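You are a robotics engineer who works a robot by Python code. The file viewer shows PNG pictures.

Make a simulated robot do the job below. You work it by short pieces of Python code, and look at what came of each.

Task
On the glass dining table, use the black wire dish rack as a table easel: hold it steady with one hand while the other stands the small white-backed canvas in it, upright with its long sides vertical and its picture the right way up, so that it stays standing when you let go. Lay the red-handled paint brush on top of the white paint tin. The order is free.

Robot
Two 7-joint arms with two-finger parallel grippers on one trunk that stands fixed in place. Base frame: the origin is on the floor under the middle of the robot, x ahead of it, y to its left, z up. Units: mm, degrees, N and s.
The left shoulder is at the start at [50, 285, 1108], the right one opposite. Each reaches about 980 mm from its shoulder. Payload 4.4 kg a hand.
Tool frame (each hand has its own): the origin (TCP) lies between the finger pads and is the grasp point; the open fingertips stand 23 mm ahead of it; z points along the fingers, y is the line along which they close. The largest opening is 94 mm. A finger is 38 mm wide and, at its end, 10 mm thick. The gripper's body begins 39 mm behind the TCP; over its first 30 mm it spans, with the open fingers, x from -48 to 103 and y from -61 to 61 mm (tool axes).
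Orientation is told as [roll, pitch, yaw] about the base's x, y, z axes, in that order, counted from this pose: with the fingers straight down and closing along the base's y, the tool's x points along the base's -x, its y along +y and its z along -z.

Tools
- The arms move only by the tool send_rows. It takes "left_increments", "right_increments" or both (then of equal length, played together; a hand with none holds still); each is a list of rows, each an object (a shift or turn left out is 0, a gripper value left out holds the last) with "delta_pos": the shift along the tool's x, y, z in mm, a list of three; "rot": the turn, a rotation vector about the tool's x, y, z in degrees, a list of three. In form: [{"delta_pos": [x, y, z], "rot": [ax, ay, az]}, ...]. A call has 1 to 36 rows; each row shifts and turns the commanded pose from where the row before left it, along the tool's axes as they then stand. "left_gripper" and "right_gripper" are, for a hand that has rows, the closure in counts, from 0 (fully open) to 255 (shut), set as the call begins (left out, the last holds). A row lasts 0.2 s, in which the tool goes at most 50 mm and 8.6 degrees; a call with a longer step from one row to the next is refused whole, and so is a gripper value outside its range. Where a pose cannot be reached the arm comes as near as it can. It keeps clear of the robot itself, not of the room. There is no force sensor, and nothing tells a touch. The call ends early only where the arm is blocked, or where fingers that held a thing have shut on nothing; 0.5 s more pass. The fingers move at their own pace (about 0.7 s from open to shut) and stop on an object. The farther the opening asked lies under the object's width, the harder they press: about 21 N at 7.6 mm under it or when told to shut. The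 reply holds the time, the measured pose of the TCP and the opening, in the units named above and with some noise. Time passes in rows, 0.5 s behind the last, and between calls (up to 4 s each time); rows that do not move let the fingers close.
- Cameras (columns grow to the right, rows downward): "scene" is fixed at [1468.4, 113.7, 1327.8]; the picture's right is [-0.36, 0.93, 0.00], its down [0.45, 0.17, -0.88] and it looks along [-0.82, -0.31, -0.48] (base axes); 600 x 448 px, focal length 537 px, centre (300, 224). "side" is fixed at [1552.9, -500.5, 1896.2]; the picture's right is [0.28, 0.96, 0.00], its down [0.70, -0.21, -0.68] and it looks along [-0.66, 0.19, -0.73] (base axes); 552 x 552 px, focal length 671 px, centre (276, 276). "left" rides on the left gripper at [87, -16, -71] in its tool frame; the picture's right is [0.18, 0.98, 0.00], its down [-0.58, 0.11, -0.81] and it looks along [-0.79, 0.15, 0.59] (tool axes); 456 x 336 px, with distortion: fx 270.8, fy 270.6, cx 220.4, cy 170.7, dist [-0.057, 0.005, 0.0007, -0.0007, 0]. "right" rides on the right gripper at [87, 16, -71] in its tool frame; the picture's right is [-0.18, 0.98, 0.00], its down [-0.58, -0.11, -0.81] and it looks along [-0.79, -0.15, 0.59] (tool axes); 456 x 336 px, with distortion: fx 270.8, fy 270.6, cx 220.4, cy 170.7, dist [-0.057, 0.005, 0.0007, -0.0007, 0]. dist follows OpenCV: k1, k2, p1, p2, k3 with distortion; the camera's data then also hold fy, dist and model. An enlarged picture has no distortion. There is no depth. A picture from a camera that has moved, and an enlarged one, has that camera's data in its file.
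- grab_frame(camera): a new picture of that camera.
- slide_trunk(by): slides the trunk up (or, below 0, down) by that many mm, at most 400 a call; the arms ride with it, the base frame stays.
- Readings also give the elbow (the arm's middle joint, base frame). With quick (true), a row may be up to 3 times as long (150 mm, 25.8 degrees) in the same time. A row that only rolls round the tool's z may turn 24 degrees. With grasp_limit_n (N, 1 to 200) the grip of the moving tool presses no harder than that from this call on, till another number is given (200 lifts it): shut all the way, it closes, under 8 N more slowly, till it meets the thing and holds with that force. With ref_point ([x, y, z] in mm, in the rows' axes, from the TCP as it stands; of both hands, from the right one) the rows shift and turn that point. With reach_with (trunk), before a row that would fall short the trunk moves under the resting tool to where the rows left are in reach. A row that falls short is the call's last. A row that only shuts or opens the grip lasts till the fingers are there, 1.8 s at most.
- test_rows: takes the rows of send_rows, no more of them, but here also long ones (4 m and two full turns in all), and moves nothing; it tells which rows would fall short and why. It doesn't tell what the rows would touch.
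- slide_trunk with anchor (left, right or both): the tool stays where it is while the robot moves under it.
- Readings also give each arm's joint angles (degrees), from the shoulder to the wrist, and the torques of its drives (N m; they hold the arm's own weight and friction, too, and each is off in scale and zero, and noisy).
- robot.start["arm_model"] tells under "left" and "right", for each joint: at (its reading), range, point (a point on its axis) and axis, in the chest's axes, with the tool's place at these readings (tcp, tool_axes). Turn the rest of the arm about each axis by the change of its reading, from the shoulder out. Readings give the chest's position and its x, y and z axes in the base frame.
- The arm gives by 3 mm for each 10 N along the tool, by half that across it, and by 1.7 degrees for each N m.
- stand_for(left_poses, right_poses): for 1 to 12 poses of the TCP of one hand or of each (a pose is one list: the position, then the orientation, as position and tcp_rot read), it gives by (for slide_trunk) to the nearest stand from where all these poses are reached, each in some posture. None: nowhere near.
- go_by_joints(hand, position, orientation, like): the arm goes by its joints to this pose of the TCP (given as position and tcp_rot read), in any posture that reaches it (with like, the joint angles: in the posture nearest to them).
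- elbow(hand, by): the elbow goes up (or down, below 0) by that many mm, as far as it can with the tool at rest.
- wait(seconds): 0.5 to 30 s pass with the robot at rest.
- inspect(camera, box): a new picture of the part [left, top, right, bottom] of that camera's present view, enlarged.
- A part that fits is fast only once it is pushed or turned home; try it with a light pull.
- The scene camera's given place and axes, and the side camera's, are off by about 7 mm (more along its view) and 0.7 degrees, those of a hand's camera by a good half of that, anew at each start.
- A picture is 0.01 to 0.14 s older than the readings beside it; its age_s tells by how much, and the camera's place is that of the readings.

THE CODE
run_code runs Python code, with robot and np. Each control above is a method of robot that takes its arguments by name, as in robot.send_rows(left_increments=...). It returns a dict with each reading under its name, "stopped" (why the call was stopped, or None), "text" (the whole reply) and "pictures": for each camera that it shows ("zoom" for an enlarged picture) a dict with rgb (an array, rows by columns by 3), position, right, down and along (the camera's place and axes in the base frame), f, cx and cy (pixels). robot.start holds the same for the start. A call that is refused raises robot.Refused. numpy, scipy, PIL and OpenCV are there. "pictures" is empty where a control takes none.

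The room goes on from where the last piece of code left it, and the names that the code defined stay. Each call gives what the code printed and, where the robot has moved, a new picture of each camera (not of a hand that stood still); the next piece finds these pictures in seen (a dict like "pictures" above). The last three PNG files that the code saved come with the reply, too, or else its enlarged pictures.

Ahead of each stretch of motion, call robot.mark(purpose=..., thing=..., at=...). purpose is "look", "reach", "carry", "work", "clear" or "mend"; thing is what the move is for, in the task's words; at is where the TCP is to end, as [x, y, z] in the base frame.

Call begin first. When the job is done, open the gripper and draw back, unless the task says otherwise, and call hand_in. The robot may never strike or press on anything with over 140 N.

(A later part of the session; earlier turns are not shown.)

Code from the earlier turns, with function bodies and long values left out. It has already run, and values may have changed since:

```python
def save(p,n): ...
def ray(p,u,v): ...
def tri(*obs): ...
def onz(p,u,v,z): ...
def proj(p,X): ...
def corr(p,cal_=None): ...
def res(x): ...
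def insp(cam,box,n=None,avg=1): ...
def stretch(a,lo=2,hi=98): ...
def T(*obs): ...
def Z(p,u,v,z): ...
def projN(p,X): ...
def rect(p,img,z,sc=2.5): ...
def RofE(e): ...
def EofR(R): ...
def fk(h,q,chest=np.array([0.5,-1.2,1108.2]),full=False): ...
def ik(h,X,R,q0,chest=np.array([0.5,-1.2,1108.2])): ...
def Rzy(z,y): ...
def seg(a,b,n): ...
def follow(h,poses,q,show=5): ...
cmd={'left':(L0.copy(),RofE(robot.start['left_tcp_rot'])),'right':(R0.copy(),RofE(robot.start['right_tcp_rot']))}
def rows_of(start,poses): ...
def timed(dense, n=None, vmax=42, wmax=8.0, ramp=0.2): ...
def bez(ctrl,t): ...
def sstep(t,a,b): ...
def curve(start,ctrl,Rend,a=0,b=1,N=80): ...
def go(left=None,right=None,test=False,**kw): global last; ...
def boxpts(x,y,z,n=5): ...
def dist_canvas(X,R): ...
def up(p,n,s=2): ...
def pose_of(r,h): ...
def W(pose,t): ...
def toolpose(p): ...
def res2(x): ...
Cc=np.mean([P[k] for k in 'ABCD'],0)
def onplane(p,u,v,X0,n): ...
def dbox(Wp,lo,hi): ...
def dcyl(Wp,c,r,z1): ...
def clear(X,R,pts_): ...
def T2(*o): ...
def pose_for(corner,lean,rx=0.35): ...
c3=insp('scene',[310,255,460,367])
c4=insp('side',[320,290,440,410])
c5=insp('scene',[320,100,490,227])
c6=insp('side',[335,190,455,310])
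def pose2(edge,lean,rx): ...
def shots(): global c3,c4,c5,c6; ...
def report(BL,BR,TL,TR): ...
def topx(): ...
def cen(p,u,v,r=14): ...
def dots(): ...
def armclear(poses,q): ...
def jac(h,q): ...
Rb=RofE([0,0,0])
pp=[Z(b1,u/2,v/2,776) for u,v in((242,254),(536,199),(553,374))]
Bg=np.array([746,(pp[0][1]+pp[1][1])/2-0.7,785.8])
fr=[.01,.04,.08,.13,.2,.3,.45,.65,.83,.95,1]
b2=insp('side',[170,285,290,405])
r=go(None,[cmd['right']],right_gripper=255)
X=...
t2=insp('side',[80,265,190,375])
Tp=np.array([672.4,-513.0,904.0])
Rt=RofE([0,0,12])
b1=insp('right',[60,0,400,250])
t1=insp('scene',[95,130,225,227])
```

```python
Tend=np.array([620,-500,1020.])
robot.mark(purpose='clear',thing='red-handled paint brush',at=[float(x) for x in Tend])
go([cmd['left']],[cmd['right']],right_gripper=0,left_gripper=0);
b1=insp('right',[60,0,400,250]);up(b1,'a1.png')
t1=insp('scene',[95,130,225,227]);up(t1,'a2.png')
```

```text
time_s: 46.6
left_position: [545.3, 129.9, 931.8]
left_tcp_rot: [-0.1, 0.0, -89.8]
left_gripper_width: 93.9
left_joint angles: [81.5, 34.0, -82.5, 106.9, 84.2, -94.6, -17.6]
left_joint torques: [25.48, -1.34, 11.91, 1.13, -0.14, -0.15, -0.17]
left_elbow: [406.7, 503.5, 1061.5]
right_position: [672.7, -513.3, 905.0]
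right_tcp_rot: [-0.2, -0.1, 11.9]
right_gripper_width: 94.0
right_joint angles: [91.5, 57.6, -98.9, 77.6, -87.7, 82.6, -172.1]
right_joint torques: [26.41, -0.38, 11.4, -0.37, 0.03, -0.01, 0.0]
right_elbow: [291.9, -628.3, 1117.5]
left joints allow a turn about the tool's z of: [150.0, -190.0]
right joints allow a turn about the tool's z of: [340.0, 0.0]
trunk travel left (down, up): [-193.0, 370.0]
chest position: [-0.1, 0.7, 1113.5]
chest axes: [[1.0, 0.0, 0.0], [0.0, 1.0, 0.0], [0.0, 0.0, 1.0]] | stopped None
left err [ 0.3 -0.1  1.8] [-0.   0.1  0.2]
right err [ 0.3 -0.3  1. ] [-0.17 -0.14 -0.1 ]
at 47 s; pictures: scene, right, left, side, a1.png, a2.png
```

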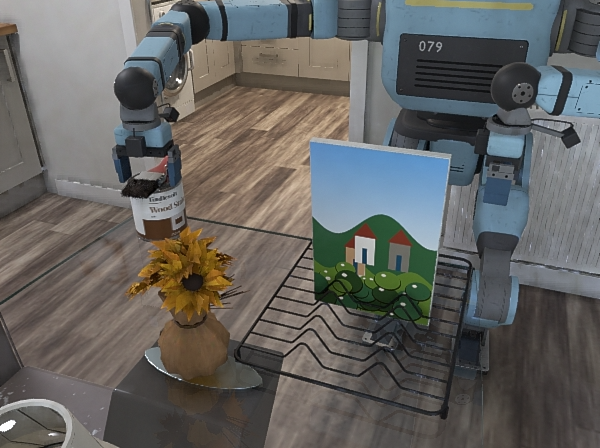

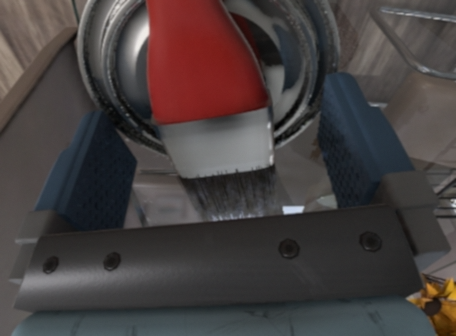

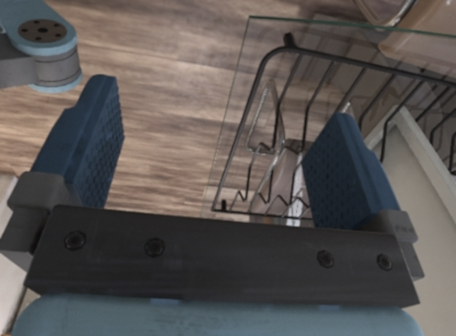

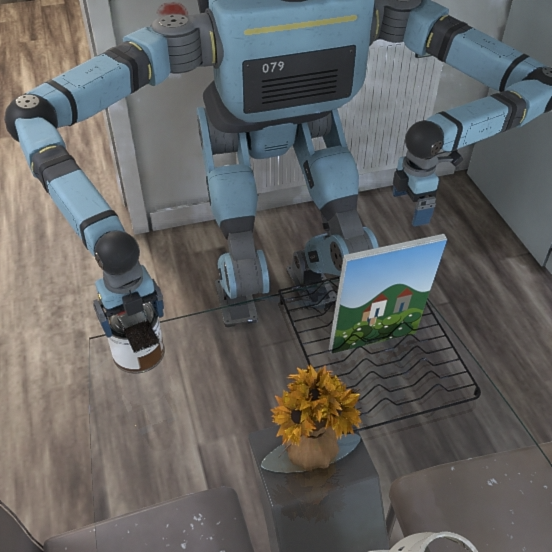

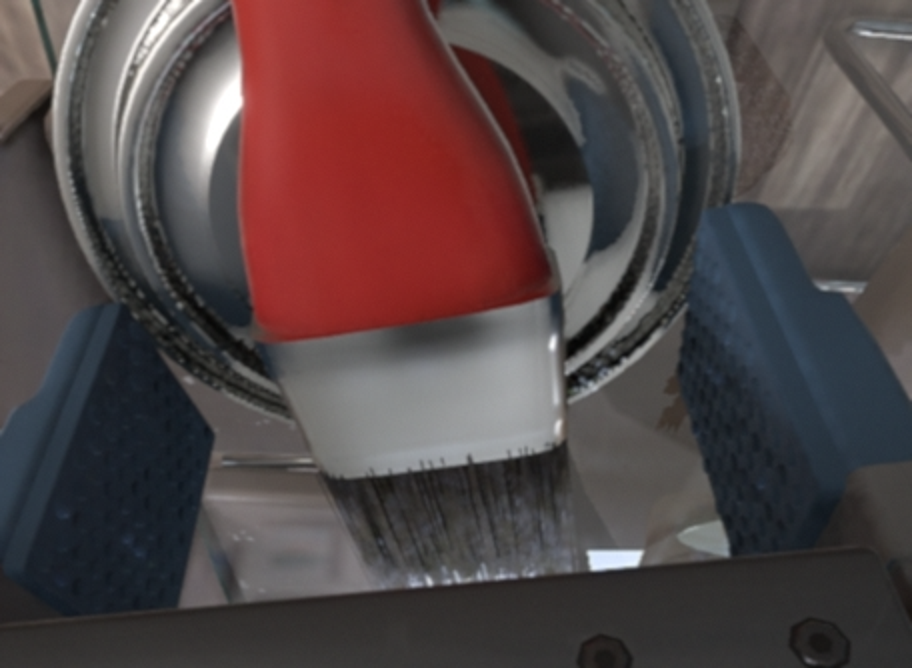

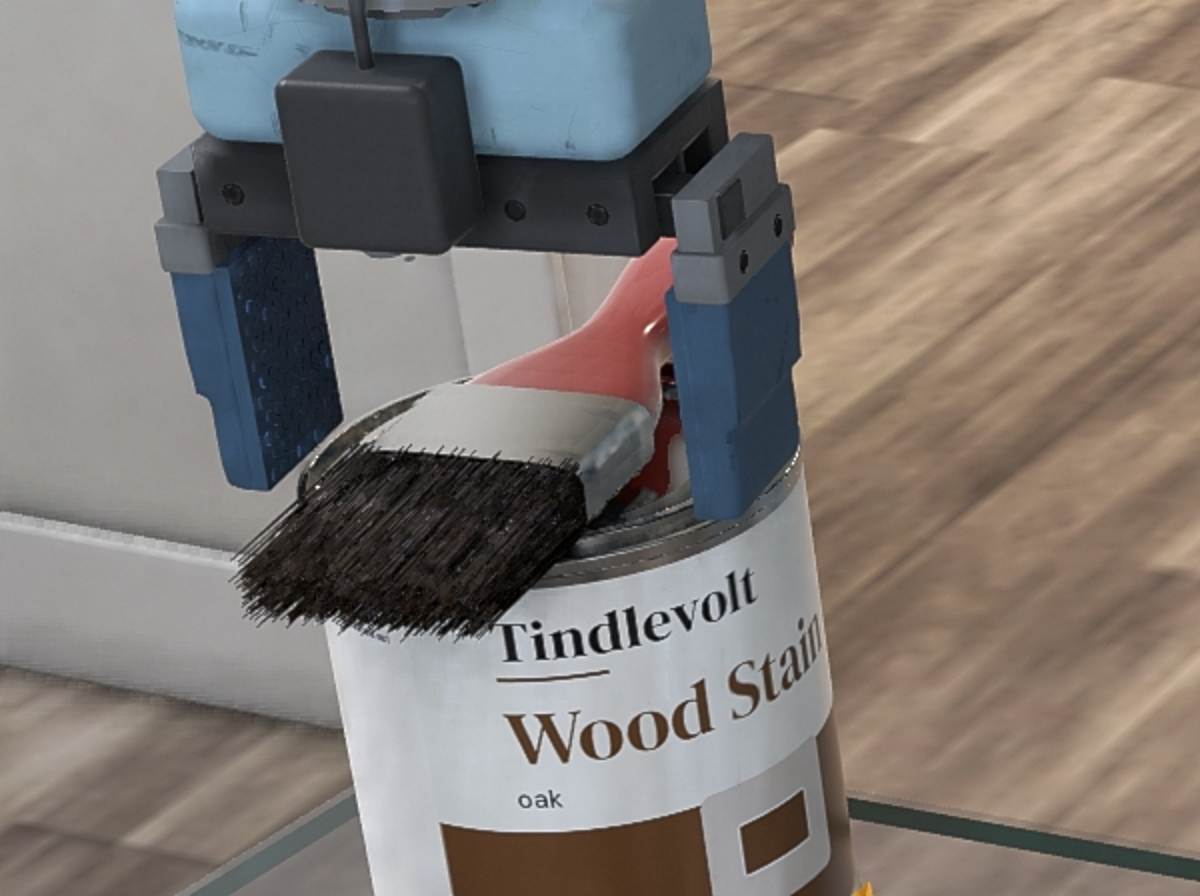

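```python
X,R=cmd['right']
pr=timed(curve(cmd['right'],[X+[0,0,60],X+[0,0,95],Tend],RofE([0,0,0]),0,.9),vmax=28,ramp=.25)
t=robot.test_rows(right_increments=rows_of(cmd['right'],pr))['text'];print(t)
if 'every row' in t: go(None,pr)
print(topx());shots();print(dots())
report(T2((c3,157,360),(c4,106,587))[0],T2((c3,1065,566),(c4,882,396))[0],T((c5,53,112),(c6,55,281))[0],T((c5,545,174),(c6,513,182))[0])
t1=insp('scene',[95,130,255,250]);up(t1,'a1.png')
t2=insp('side',[70,200,490,460]);up(t2,'a2.png')
t3=insp('scene',[220,120,500,430]);up(t3,'a3.png')
```

```text
every row is in reach
time_s: 48.5
left_position: [545.3, 130.0, 931.9]
left_tcp_rot: [-0.1, 0.0, -89.8]
left_gripper_width: 93.9
left_joint angles: [81.5, 34.0, -82.5, 106.9, 84.2, -94.6, -17.6]
left_joint torques: [25.37, -0.61, 12.06, 2.0, -0.17, -0.08, -0.12]
left_elbow: [406.7, 503.5, 1061.5]
right_position: [620.6, -499.2, 1023.0]
right_tcp_rot: [0.1, -0.2, -0.2]
right_gripper_width: 94.0
right_joint angles: [101.0, 63.6, -95.5, 89.0, -85.2, 94.2, -154.6]
right_joint torques: [23.28, -3.06, 11.54, -1.23, -0.08, 0.01, -0.04]
right_elbow: [251.5, -651.7, 1148.1]
right joints allow a turn about the tool's z of: [320.0, -10.0]
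trunk travel left (down, up): [-193.0, 370.0]
chest position: [-0.1, 0.9, 1113.7]
chest axes: [[1.0, 0.0, 0.0], [0.0, 1.0, -0.0003], [0.0, 0.0003, 1.0]] | stopped None
right err [0.6 0.8 3. ] [ 0.1 -0.2 -0.2]
[np.float64(792.8), np.float64(793.0), np.float64(792.8)]
[array([770.8,   2. , 766.4]), array([772.8,  18.7, 792.7]), array([774.3, -17.3, 813.3]), array([ 774.3, -106.9,  813.2]), array([775.4, -78.9, 827.3]), array([775.6,  33.8, 833.2]), array([776.8, -81.9, 846.9])]
[ 770.9 -131.7  759.5] [769.9  61.4 758.9] [ 791.4 -131.5 1053.7] [ 790.5   61.8 1053.3]
lean 3.99 side 0.06
at 48 s; pictures: scene, right, side, a1.png, a2.png, a3.png
```

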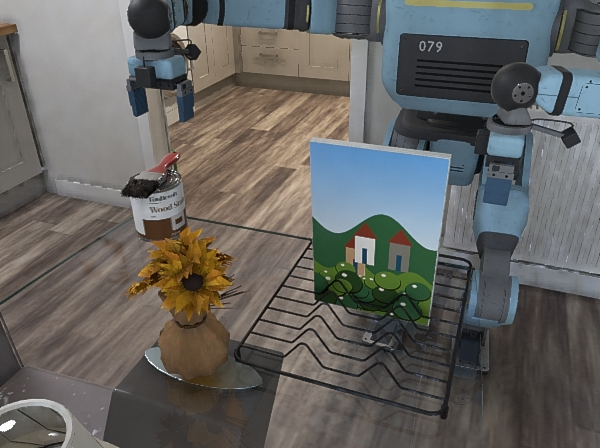

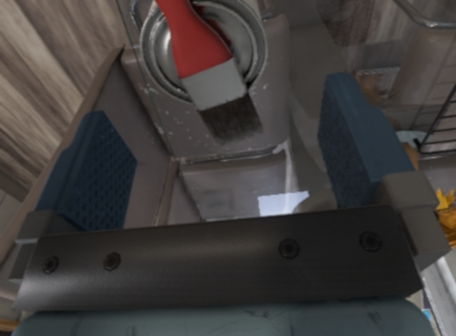

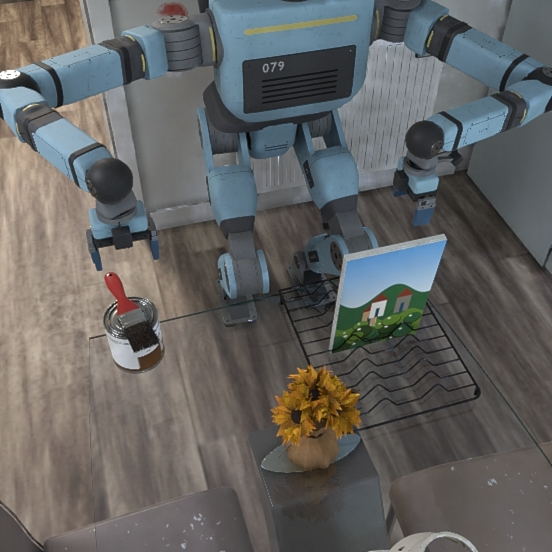

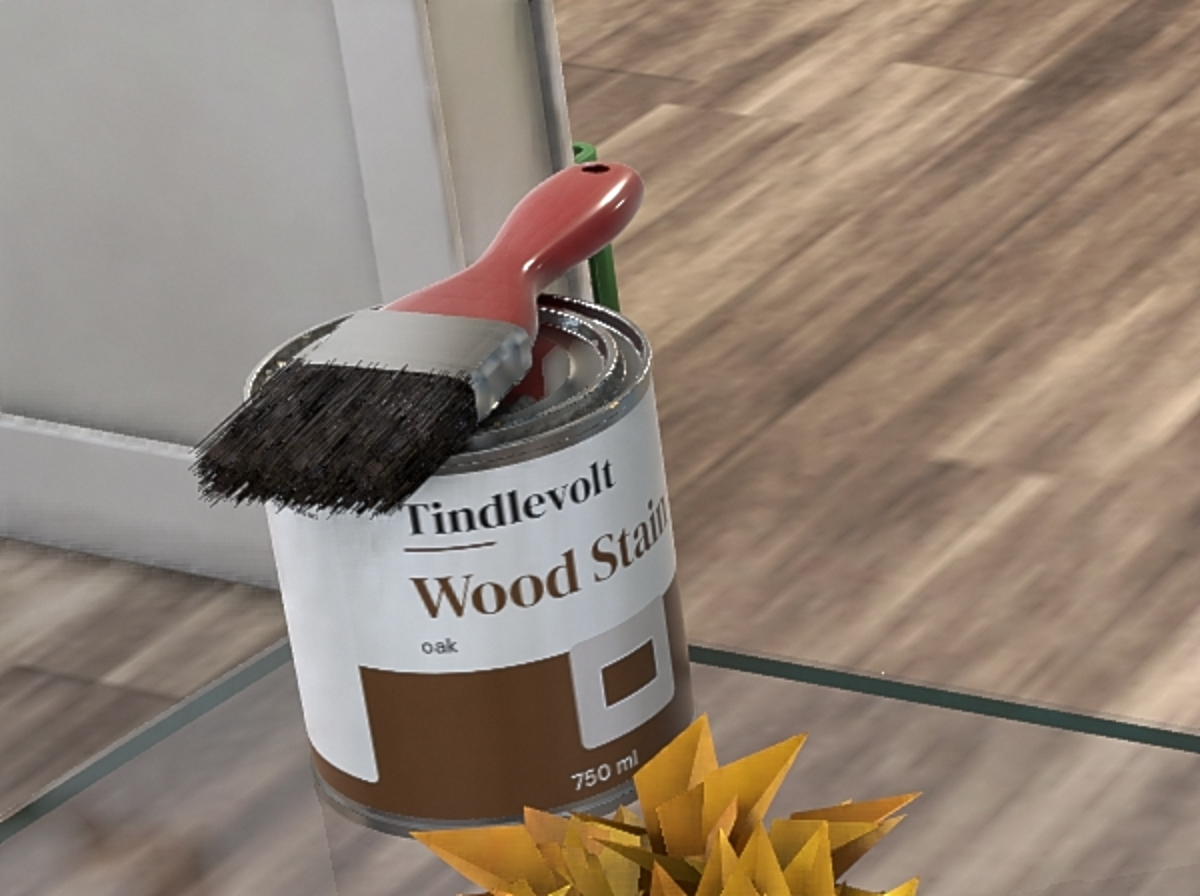

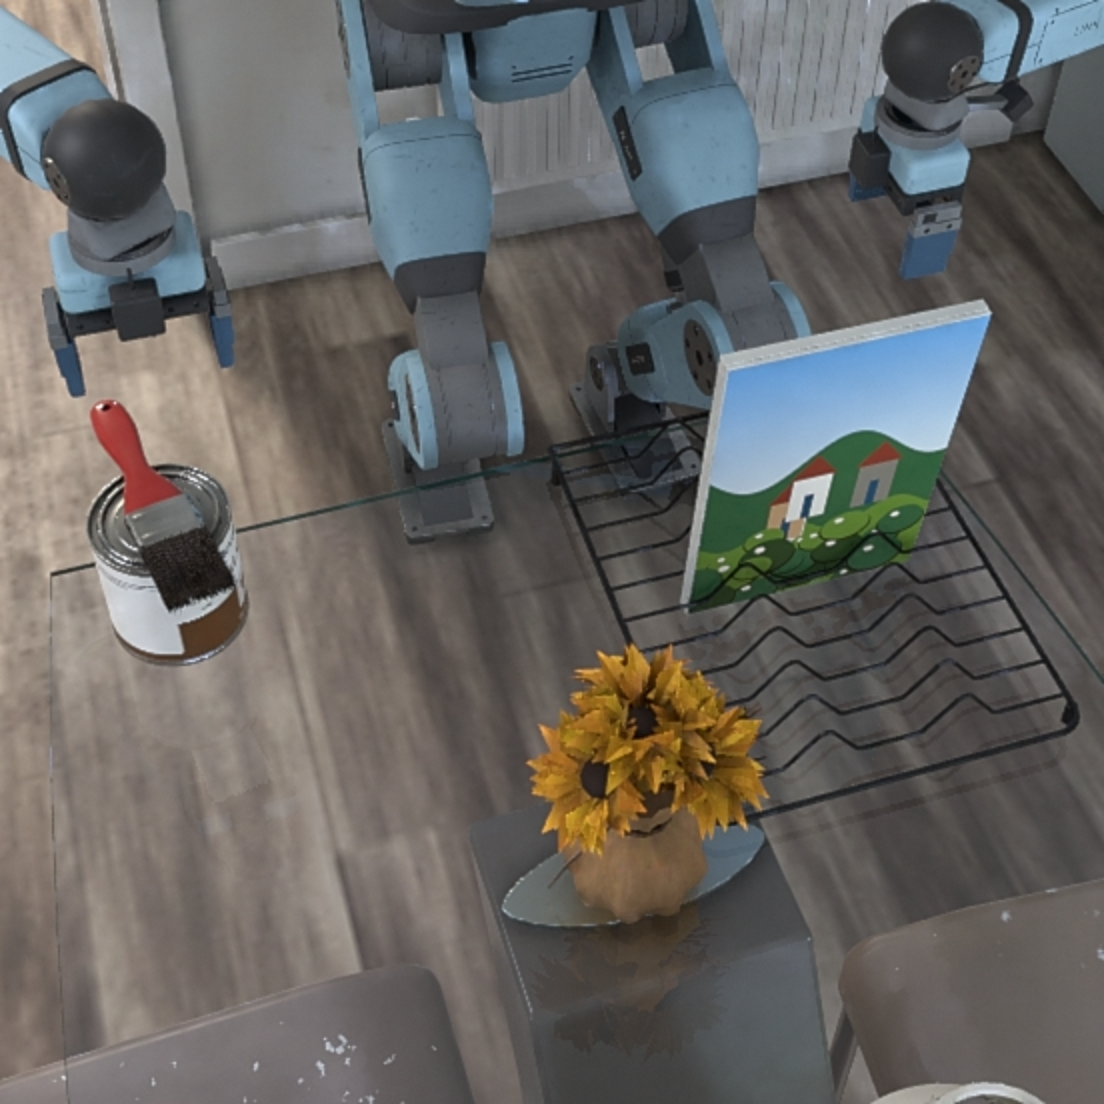

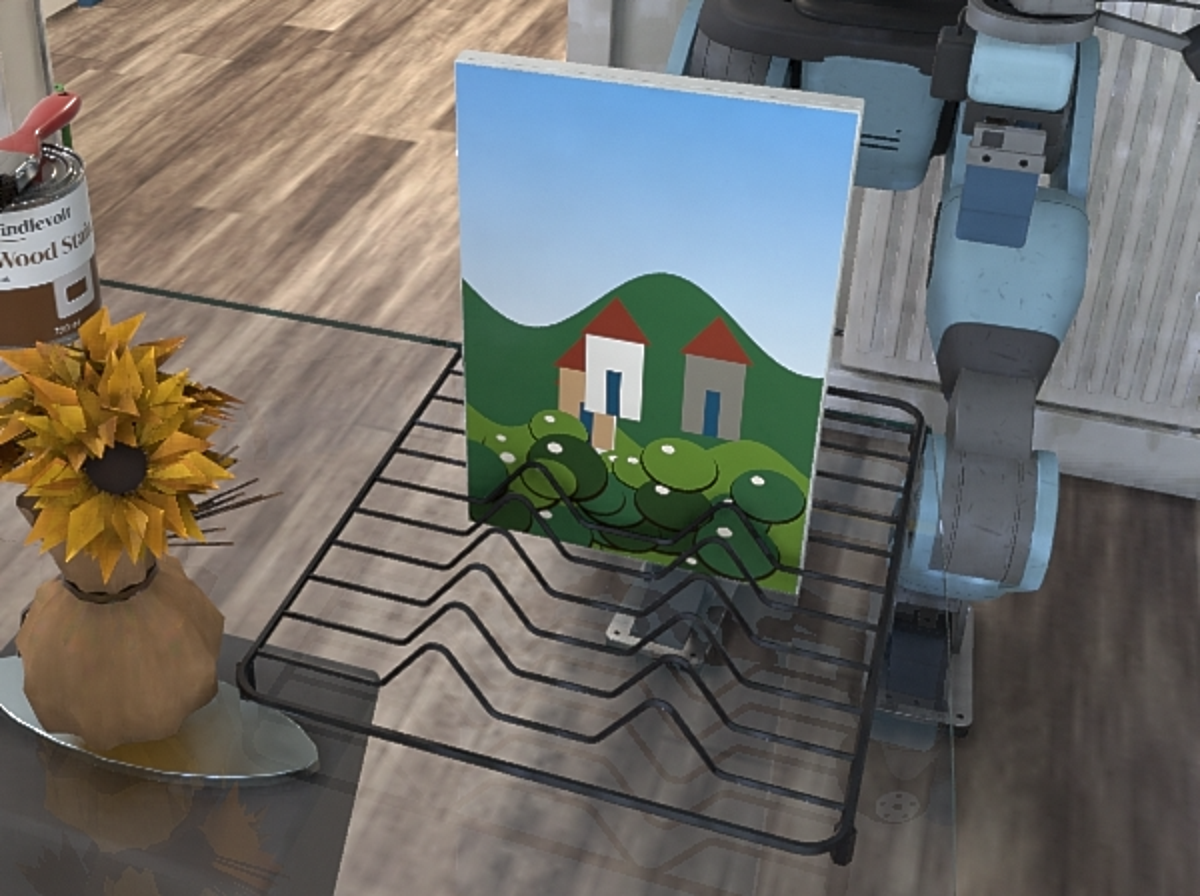

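Request:
hand_in()

```text
Handed in.
```

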